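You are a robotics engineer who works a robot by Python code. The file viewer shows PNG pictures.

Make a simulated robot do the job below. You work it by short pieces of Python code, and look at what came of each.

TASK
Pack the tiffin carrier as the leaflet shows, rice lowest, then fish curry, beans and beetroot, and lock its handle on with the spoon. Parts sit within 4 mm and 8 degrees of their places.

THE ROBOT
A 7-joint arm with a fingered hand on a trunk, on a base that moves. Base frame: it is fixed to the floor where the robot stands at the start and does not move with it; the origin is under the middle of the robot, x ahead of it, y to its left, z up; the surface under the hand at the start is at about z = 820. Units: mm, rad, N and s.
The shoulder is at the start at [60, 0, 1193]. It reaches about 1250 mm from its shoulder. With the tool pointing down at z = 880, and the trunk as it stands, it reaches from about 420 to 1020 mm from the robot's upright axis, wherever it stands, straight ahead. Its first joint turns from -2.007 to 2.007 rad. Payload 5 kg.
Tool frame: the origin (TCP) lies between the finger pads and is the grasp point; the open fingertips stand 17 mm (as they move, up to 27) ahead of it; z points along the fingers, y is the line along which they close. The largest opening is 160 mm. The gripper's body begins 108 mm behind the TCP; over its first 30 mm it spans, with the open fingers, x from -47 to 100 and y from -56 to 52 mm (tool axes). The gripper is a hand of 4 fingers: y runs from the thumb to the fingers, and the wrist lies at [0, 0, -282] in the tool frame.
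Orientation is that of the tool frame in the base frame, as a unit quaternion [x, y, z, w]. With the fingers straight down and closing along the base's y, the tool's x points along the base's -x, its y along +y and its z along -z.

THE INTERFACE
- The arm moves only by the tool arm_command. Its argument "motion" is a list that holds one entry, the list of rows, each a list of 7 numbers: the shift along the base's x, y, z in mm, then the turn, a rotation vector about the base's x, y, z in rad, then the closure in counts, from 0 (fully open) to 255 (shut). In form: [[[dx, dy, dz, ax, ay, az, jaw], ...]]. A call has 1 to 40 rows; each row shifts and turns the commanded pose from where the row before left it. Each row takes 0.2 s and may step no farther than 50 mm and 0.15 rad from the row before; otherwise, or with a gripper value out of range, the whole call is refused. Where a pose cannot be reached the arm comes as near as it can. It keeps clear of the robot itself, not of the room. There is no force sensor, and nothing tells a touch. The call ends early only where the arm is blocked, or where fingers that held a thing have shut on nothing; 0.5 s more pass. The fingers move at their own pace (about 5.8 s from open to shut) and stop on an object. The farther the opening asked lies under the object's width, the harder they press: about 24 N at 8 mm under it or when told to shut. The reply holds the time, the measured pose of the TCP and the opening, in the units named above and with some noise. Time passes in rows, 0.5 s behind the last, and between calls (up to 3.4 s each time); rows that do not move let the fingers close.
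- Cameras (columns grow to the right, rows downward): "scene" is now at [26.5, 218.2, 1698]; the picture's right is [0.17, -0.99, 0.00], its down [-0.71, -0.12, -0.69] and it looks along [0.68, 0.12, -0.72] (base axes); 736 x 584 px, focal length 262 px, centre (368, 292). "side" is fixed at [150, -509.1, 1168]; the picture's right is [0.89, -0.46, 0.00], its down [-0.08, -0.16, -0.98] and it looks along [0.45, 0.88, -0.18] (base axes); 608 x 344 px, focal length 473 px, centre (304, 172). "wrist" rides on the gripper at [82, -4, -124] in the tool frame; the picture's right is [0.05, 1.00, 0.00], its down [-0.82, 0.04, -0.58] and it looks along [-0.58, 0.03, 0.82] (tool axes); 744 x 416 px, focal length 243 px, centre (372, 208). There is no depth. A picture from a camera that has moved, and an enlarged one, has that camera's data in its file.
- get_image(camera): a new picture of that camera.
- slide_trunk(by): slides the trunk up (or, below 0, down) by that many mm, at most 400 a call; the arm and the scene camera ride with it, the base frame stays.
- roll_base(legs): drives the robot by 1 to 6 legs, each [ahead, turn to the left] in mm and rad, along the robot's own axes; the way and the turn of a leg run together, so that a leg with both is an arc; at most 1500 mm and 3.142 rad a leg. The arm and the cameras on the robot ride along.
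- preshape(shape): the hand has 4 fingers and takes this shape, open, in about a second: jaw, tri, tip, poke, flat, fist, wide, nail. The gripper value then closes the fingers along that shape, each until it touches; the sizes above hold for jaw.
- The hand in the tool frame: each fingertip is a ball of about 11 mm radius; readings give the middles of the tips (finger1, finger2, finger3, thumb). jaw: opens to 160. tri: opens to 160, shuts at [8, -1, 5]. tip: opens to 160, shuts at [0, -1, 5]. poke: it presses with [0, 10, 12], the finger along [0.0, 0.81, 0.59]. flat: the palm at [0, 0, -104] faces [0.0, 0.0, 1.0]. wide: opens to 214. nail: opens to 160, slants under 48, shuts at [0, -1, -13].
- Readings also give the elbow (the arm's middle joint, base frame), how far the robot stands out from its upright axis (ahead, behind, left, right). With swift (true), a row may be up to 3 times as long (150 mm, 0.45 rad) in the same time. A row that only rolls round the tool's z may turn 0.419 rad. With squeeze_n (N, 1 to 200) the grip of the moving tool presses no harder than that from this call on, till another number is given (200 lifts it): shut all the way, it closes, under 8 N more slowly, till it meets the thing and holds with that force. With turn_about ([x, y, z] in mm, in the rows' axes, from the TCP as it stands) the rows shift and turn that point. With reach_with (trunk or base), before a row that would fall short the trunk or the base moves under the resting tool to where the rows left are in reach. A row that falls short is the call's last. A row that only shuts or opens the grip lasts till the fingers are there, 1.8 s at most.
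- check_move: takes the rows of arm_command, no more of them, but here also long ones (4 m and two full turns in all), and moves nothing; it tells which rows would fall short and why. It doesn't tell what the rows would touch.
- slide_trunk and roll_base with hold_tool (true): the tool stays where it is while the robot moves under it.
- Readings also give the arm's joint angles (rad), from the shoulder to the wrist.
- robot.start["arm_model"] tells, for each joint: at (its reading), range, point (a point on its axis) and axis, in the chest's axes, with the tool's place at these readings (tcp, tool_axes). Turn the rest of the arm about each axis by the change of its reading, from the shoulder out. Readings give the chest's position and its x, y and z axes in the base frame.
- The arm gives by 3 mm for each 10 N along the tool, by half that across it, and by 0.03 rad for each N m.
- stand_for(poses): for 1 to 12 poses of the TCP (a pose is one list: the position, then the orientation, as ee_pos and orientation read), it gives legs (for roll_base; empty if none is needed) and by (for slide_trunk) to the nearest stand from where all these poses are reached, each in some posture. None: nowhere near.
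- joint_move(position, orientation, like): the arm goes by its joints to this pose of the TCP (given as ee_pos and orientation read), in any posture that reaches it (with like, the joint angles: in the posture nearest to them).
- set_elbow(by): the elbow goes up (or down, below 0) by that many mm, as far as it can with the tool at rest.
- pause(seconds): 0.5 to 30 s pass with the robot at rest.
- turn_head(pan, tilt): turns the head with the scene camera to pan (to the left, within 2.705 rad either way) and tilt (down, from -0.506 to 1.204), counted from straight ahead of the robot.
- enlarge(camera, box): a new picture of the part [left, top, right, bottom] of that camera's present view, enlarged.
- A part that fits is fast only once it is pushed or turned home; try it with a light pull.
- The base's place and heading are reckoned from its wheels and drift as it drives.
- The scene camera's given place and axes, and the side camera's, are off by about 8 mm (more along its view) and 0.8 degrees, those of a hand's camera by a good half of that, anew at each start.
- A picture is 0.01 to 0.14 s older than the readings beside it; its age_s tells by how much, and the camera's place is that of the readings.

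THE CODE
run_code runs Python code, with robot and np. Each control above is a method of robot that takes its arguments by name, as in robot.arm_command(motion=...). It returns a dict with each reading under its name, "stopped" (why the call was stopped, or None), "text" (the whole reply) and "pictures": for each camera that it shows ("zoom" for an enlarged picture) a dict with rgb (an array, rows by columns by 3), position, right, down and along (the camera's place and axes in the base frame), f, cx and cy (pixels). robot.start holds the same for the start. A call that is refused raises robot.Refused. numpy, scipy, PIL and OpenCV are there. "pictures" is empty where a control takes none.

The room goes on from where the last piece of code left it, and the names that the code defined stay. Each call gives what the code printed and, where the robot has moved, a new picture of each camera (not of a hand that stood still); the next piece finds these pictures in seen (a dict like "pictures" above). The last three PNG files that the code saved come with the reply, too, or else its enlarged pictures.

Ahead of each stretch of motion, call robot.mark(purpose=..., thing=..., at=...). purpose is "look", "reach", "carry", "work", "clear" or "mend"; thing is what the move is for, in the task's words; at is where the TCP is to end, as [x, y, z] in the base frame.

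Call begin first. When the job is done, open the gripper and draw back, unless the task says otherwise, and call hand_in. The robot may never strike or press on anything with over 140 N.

Request:
begin()

```text
The code runs in /workdir/runs/start0.
clock: 0.0
ee_pos: [418.4, -140.2, 1155.4]
orientation: [0.0, 1.0, 0.0, 0.0]
gripper_width: 160.2
shape: jaw
fingertips: [[30.0, 90.5, 7.4], [0.4, 90.4, 7.0], [-28.7, 90.1, 7.6], [-0.3, -91.5, 4.2]]
joint angles: [0.709, -0.091, 0.319, 2.337, 0.035, 0.89, -1.984]
elbow: [66.2, 14.8, 1694.6]
trunk travel left (down, up): [-548.0, 442.0]
robot x, y, heading: [-1.1, 0.9, -0.006]
stands out: [485.0, 310.0, 350.0, 350.0]
chest position: [-0.6, -0.7, 1194.0]
chest axes: [[1.0, 0.0, 0.0], [0.0, 1.0, 0.0], [0.0, 0.0, 1.0]]
head pan, tilt: [0.171, 0.805]
at 0 s; pictures: scene, wrist, side
```

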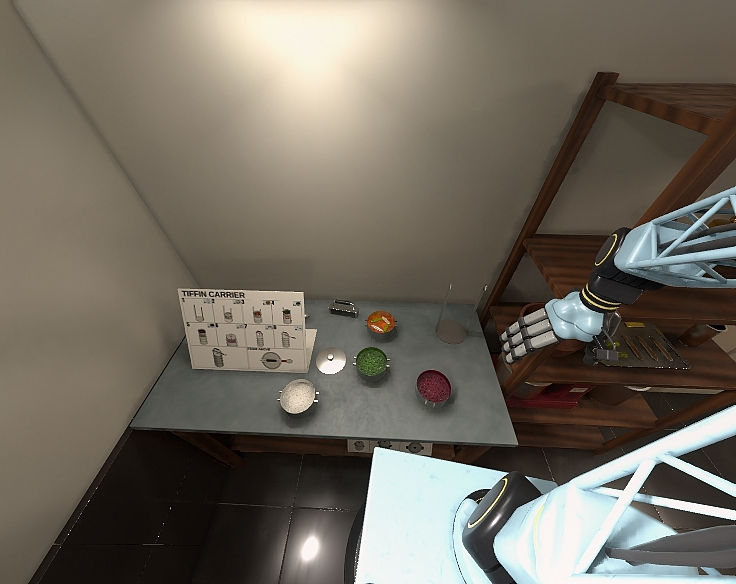

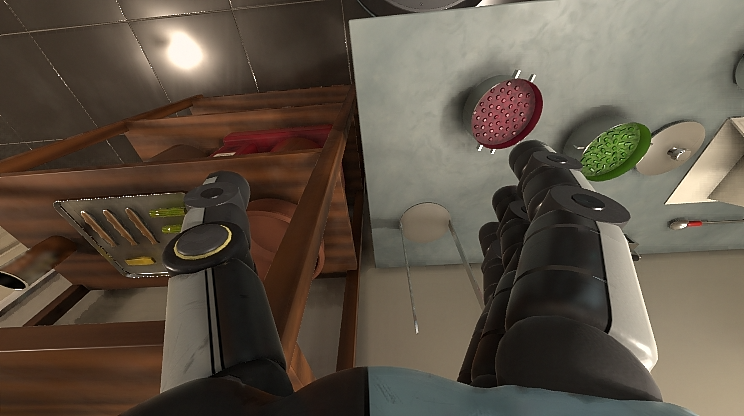

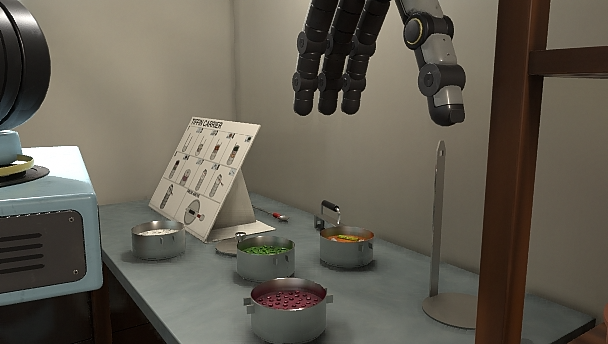

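```python
print(robot.start.keys())
print(robot.start['arm_model'])
from PIL import Image
def save(p,name):
    Image.fromarray(p['rgb']).save(name)
def zoom(cam,box,name):
    r=robot.enlarge(camera=cam,box=box)
    p=r['pictures']['zoom']; save(p,name); return p
z1=zoom('scene',[170,280,315,380],'z1.png')
z2=zoom('scene',[300,270,500,420],'z2.png')
z3=zoom('side',[140,110,280,250],'z3.png')
print({k:v for k,v in z1.items() if k!='rgb'}, z1['rgb'].shape)
```

```text
dict_keys(['stopped', 'text', 'clock', 'ee_pos', 'orientation', 'gripper_width', 'shape', 'fingertips', 'joint angles', 'elbow', 'trunk travel left (down, up)', 'robot x, y, heading', 'stands out', 'chest position', 'chest axes', 'head pan, tilt', 'pictures', 'arm_model'])
{'at': [0.70913, -0.09023, 0.31852, 2.33734, 0.03578, 0.89012, -1.98531], 'range': [[-1.95477, 1.95477], [-0.31416, 2.70526], [-2.56563, 2.56563], [0.03491, 2.56563], [-2.86234, 2.86234], [-2.00713, 2.00713], [-3.00197, 3.00197]], 'point': [[60.0, 0.0, -99.9], [60.0, -0.1, 0.1], [49.7, 8.7, 149.2], [65.7, 12.9, 500.9], [196.0, -42.8, 441.7], [418.9, -140.9, 244.5], [418.9, -140.9, 174.5]], 'axis': [[0.0, 0.0, -1.0], [0.6512, 0.7589, 0.0], [-0.0684, 0.0586, 0.9959], [0.3817, 0.9239, -0.0282], [0.7114, -0.3131, -0.6292], [0.4025, 0.9154, -0.0004], [-0.0001, -0.0004, -1.0]], 'slides': [False, False, False, False, False, False, False], 'tcp': [418.9, -141.0, -37.2], 'tool_axes': [[-1.0, -0.0002, 0.0001], [-0.0002, 1.0, -0.0004], [-0.0001, -0.0004, -1.0]]}
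{'position': array([  26.5,  218.2, 1698. ]), 'right': array([ 0.1698, -0.9855,  0.    ]), 'down': array([-0.7096, -0.1223, -0.6939]), 'along': array([ 0.6838,  0.1178, -0.7201]), 'f': 1331.7, 'cx': 1005.0, 'cy': 99.1, 'age_s': 0.041} (584, 736, 3)
at 0 s; pictures: z1.png, z2.png, z3.png
```

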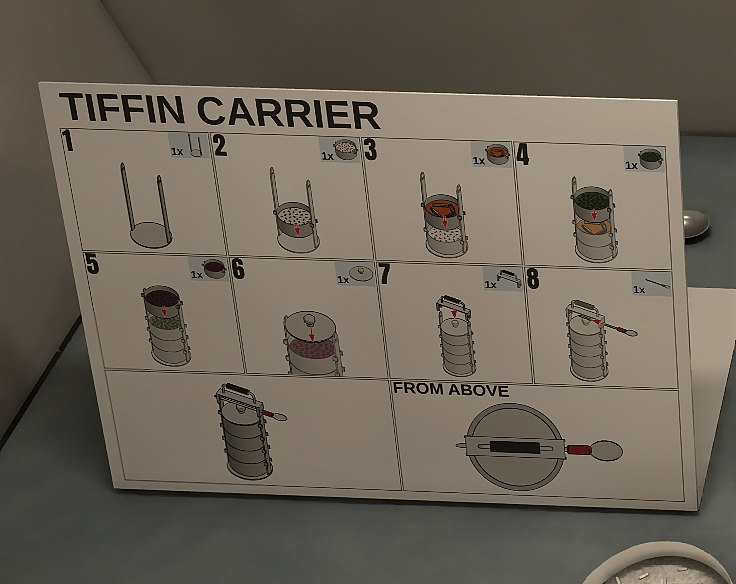

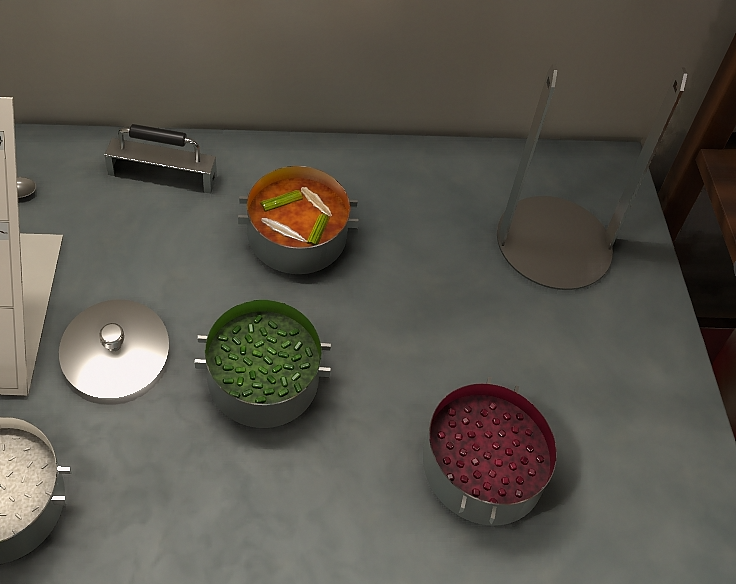

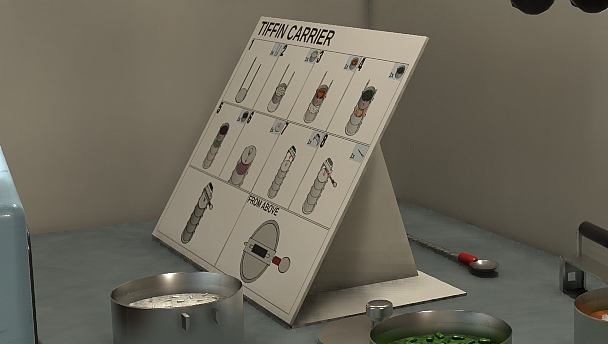

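```python
z1=zoom('scene',[240,318,305,378],'z1.png')
z2=zoom('scene',[180,296,250,350],'z2.png')
z3=zoom('scene',[190,325,250,373],'z3.png')
```

```text
at 0 s; pictures: z1.png, z2.png, z3.png
```

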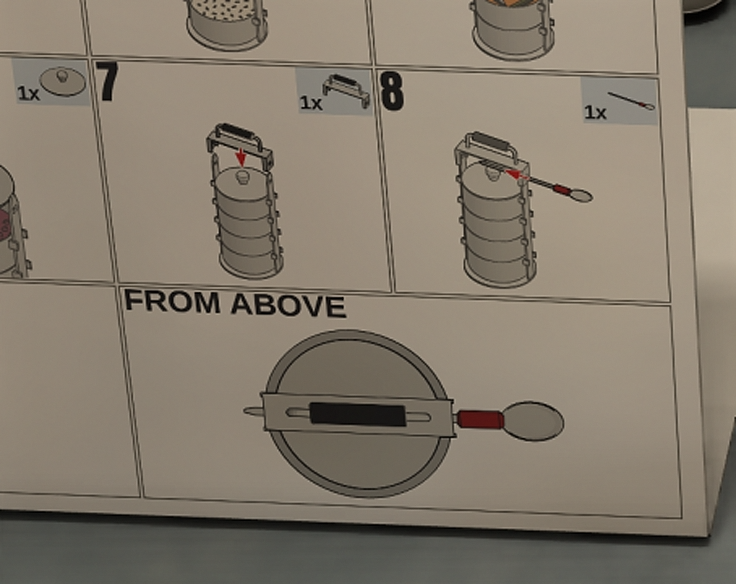

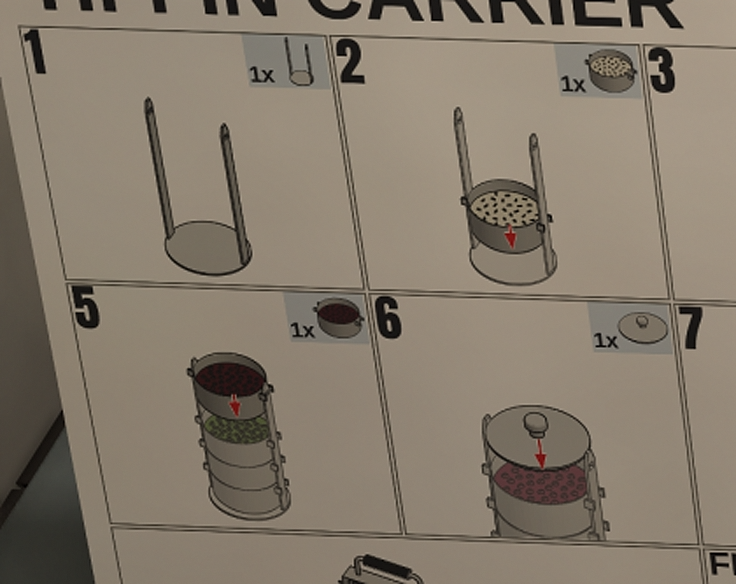

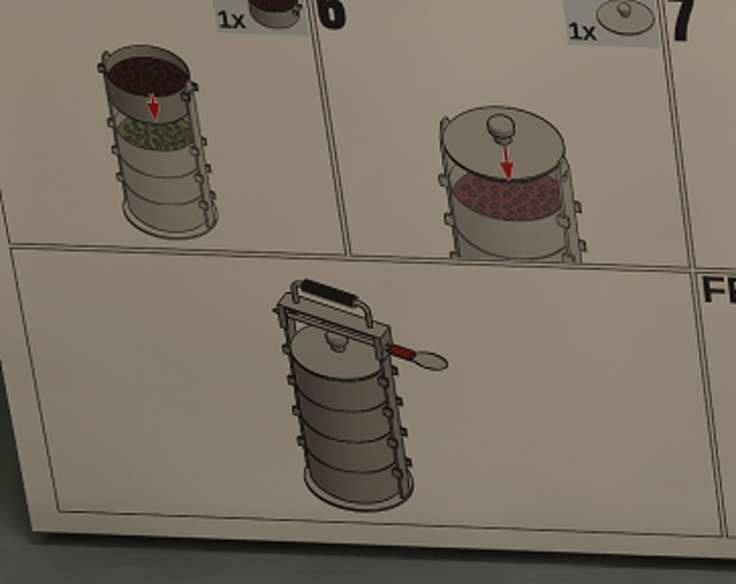

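```python
fS=zoom('scene',[420,275,510,350],'z1.png')
fD=zoom('side',[380,130,560,340],'z2.png')
fW=zoom('wrist',[370,190,520,345],'z3.png')
for p in (fS,fD,fW): print({k:v for k,v in p.items() if k!='rgb'}, p['rgb'].shape)
```

```text
{'position': array([  26.5,  218.2, 1698. ]), 'right': array([ 0.1698, -0.9855,  0.    ]), 'down': array([-0.7096, -0.1223, -0.6939]), 'along': array([ 0.6838,  0.1178, -0.7201]), 'f': 2042.9, 'cx': -387.3, 'cy': 132.4, 'age_s': 0.041} (584, 736, 3)
{'position': array([ 150. , -509.1, 1168. ]), 'right': array([ 0.89  , -0.4559,  0.    ]), 'down': array([-0.0799, -0.1561, -0.9845]), 'along': array([ 0.4488,  0.8762, -0.1753]), 'f': 774.1, 'cx': 110.0, 'cy': 68.8, 'age_s': 0.051} (344, 608, 3)
{'position': array([ 337.3, -145.1, 1279.5]), 'right': array([-5.230e-02,  9.987e-01, -8.000e-04]), 'down': array([0.8164, 0.0432, 0.5758]), 'along': array([ 0.575 ,  0.0294, -0.8176]), 'f': 652.3, 'cx': 176.1, 'cy': 48.3, 'age_s': 0.043} (416, 744, 3)
at 0 s; pictures: z1.png, z2.png, z3.png
```

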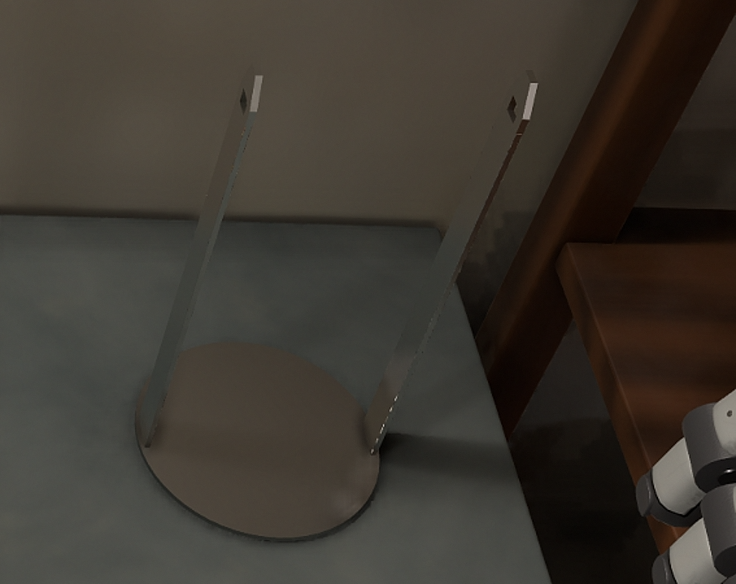

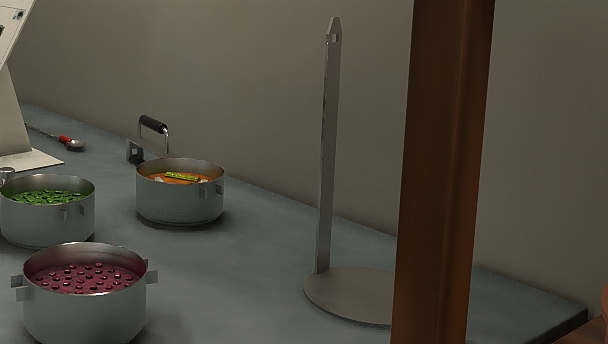

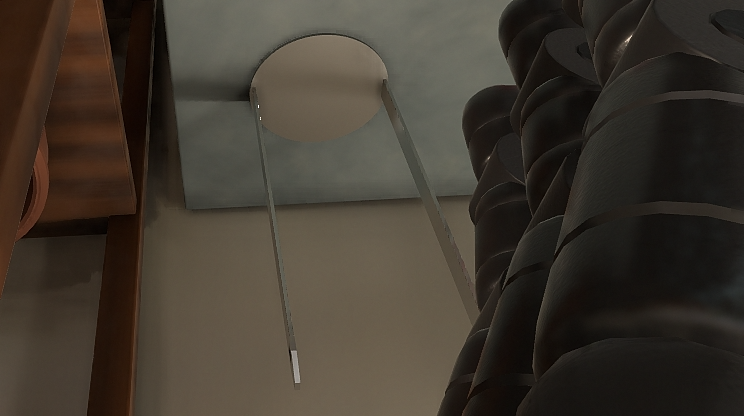

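```python
import cv2
from scipy.spatial.transform import Rotation as Rot
from scipy.optimize import least_squares
np.set_printoptions(precision=2,suppress=True,linewidth=160)
def ray(p,u,v):
    d=np.array(p['along'])+np.array(p['right'])*(u-p['cx'])/p['f']+np.array(p['down'])*(v-p['cy'])/p['f']
    return np.array(p['position'],float),d/np.linalg.norm(d)
def onz(p,u,v,z):
    o,d=ray(p,u,v); return o+d*(z-o[2])/d[2]
def proj(p,X):
    d=np.asarray(X,float)-np.array(p['position'])
    zz=d@np.array(p['along'])
    return np.stack([p['cx']+p['f']*(d@np.array(p['right']))/zz,p['cy']+p['f']*(d@np.array(p['down']))/zz],-1)
def tri(*obs):
    A=np.zeros((3,3));b=np.zeros(3);rs=[]
    for p,u,v in obs:
        o,d=ray(p,u,v);M=np.eye(3)-np.outer(d,d);A+=M;b+=M@o;rs.append((o,d))
    X=np.linalg.solve(A,b)
    return X,[float(np.linalg.norm(np.cross(X-o,d))) for o,d in rs]
S0=robot.start['pictures']
print('disc',tri((fS,258,441),(fD,365,297),(fW,319,87)))
print('tip L',tri((fS,255,72),(fD,335,17)))
print('tip R',tri((fS,531,78),(fW,297,386)))
print('table corner',tri((fS,437,228),(fD,587,309),(fW,187,208)))
tS=zoom('scene',[320,290,410,345],'z1.png')
tD=zoom('side',[295,190,395,275],'z2.png')
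tW=zoom('wrist',[440,50,580,170],'z3.png')
```

```text
disc (array([689.62,  -2.46, 824.82]), [4.468972540586734, 5.5415897836219195, 3.204272696104874])
tip L (array([ 685.28,   55.07, 1087.52]), [2.1098331102632097, 2.1098331102634957])
tip R (array([ 698.67,  -59.25, 1090.88]), [1.4393347614305423, 1.4393347614306153])
table corner (array([ 861.13, -110.21,  820.54]), [4.602128441394762, 3.7113609429359937, 3.5752876849164736])
at 0 s; pictures: z1.png, z2.png, z3.png
```

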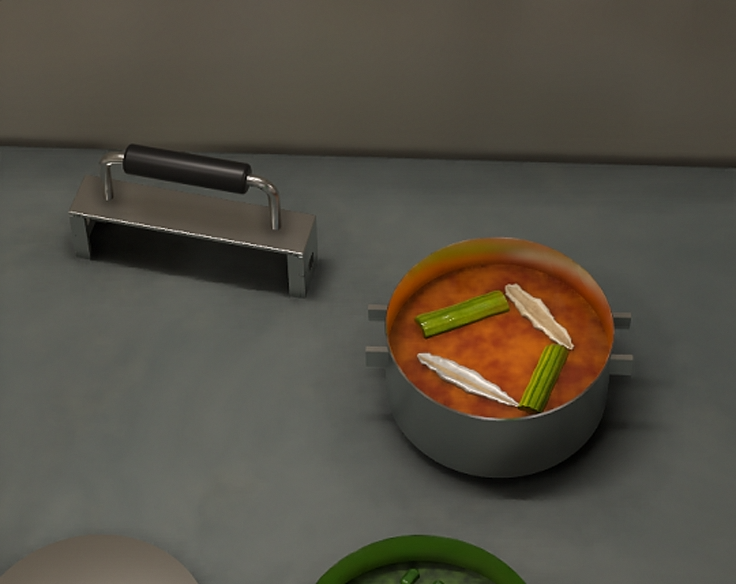

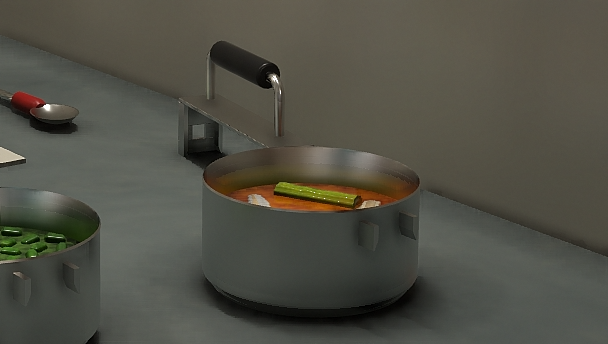

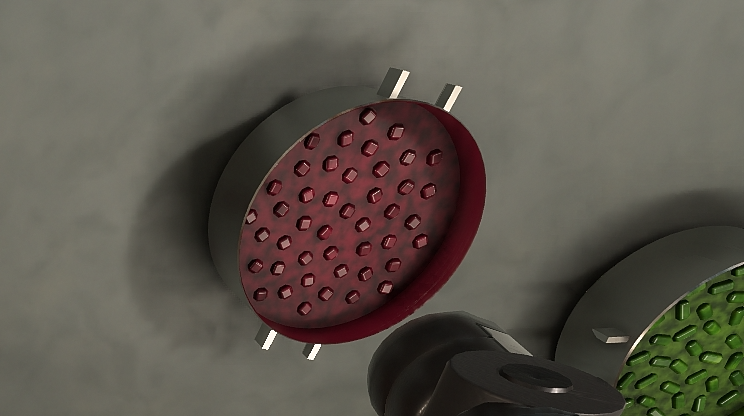

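```python
hS=zoom('scene',[490,250,640,375],'z1.png')
hD=zoom('side',[270,0,490,135],'z2.png')
for X in ([336.4,-144,1279.4],[418.4,-140.2,1155.4],[418.4,-140.2,1263.4],[418.4,-140.2,1155.4+167],[418.4,-140.2,1155.4+282]):
    print(X,proj(hS,X))
```

```text
[336.4, -144, 1279.4] [514.26 495.33]
[418.4, -140.2, 1155.4] [282.21 479.04]
[418.4, -140.2, 1263.4] [402.7  349.36]
[418.4, -140.2, 1322.4] [484.47 261.34]
[418.4, -140.2, 1437.4] [692.16  37.78]
at 0 s; pictures: z1.png, z2.png
```

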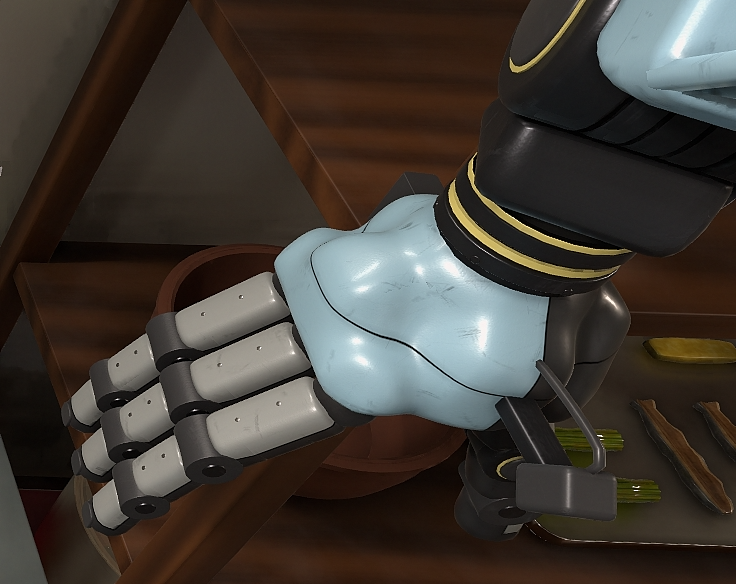

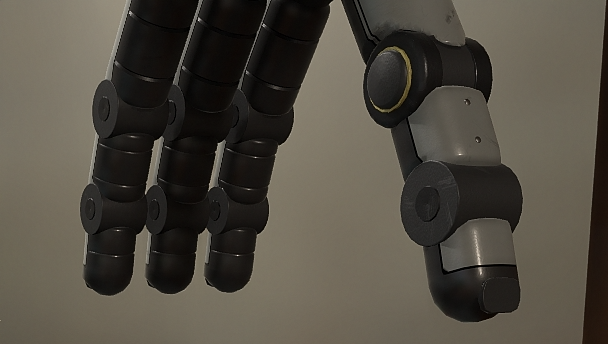

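```python
Z={}
def zat(cam,X,name,mag=6,base=None):
    p=(base or CUR)[cam]
    u,v=proj(p,X); h,w=p['rgb'].shape[:2]
    bw,bh=w/mag/2,h/mag/2
    u=min(max(u,bw),w-bw); v=min(max(v,bh),h-bh)
    r=robot.enlarge(camera=cam,box=[int(round(u-bw)),int(round(v-bh)),int(round(u+bw)),int(round(v+bh))])
    q=r['pictures']['zoom']; q['cam']=cam
    q['rd']={k:r.get(k) for k in ('ee_pos','orientation','chest position','chest axes','fingertips','joint angles')}
    Z[name]=q; return q
CUR=S0
def show(name,fn,s=2,crop=None):
    im=Z[name]['rgb'] if isinstance(name,str) else name
    if crop: im=im[crop[1]:crop[3],crop[0]:crop[2]]
    Image.fromarray(cv2.resize(im,None,fx=s,fy=s,interpolation=cv2.INTER_CUBIC)).save(fn)
for n,(u,v) in dict(rice=(298,396),fish=(381,320),beans=(372,361),beet=(434,385)).items():
    print(n,onz(S0['scene'],u,v,875))
print('lid',onz(S0['scene'],331,360,828))
P0=dict(rice=onz(S0['scene'],298,396,875),fish=onz(S0['scene'],381,320,875),beans=onz(S0['scene'],372,361,875),beet=onz(S0['scene'],434,385,875))
for n,X in P0.items():
    zat('scene',X-[0,0,15],'s_'+n); zat('side',X-[0,0,25],'d_'+n,mag=5 if n!='beet' else 4.5)
print(Z['s_rice']['rd'])
show('d_beet','z1.png');show('d_rice','z2.png');show('s_rice','z3.png')
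```

```text
rice [321.97 492.96 875.  ]
fish [665.39 276.16 875.  ]
beans [482.23 282.59 875.  ]
beet [431.18  70.45 875.  ]
lid [486.64 435.78 828.  ]
{'ee_pos': None, 'orientation': None, 'chest position': None, 'chest axes': None, 'fingertips': None, 'joint angles': None}
at 0 s; pictures: z1.png, z2.png, z3.png
```

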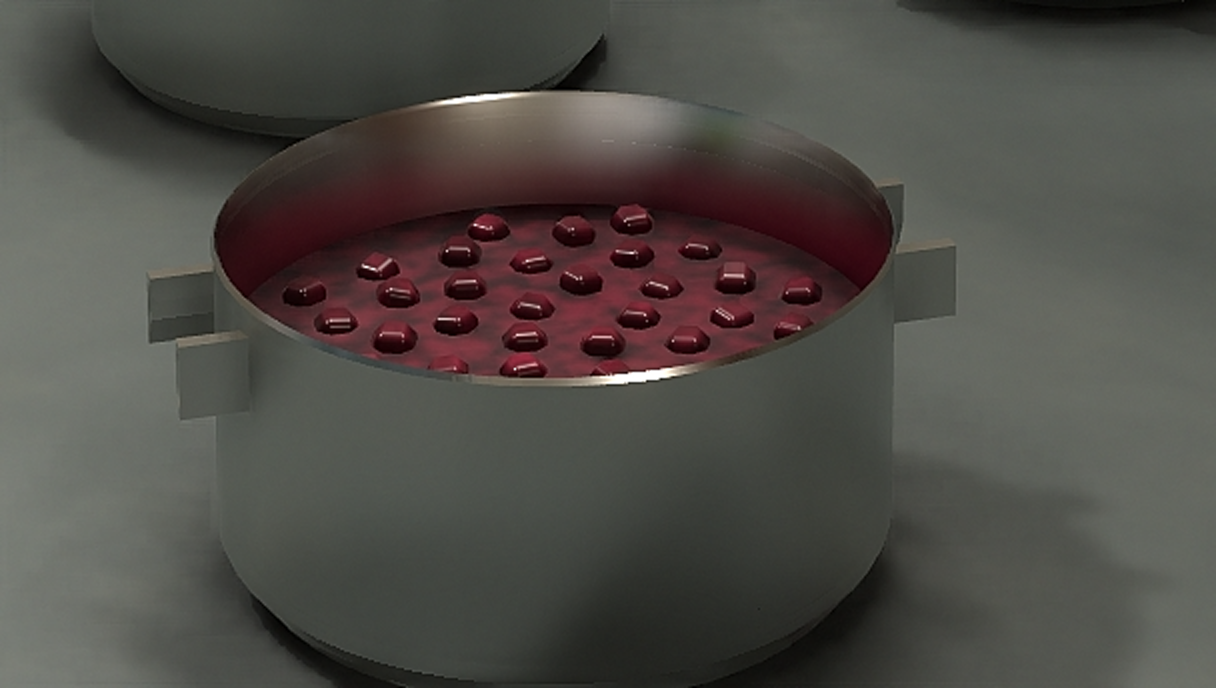

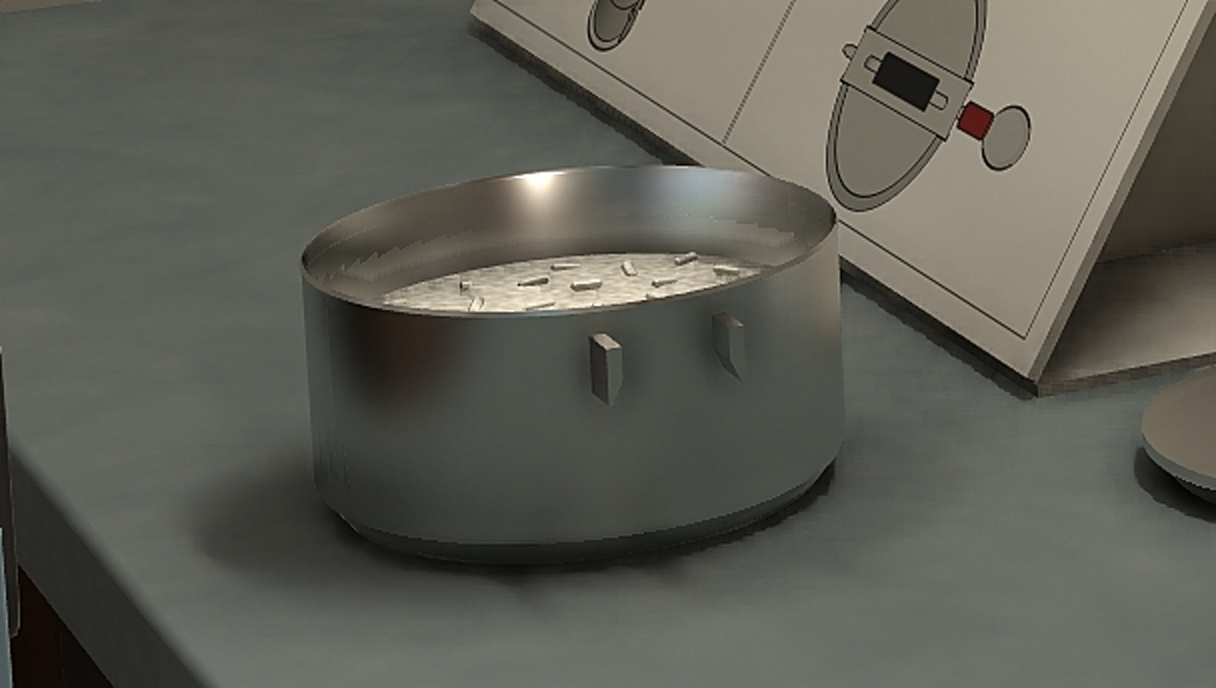

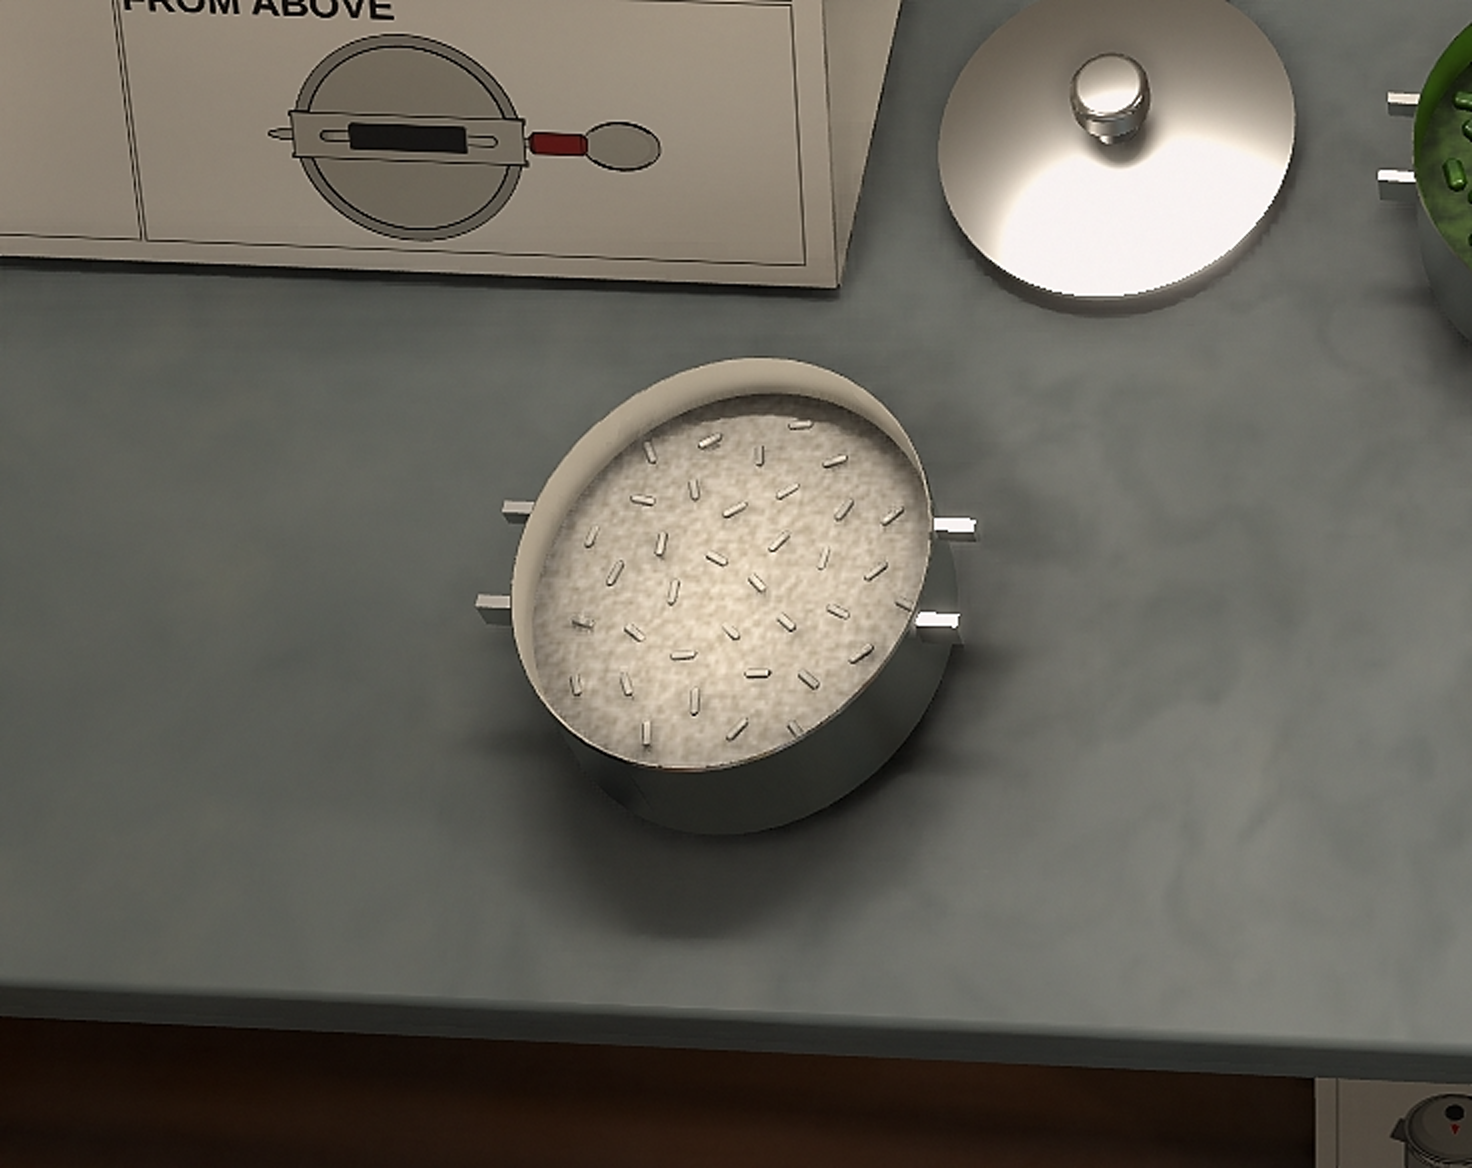

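```python
show('s_beet','z1.png');show('s_beans','z2.png');show('s_fish','z3.png')
Z['w_beet']=tW; tW['cam']='wrist'
show('w_beet','z4.png');show('d_beans','z5.png');show('d_fish','z6.png')
```

```text
at 0 s; pictures: z4.png, z5.png, z6.png
```

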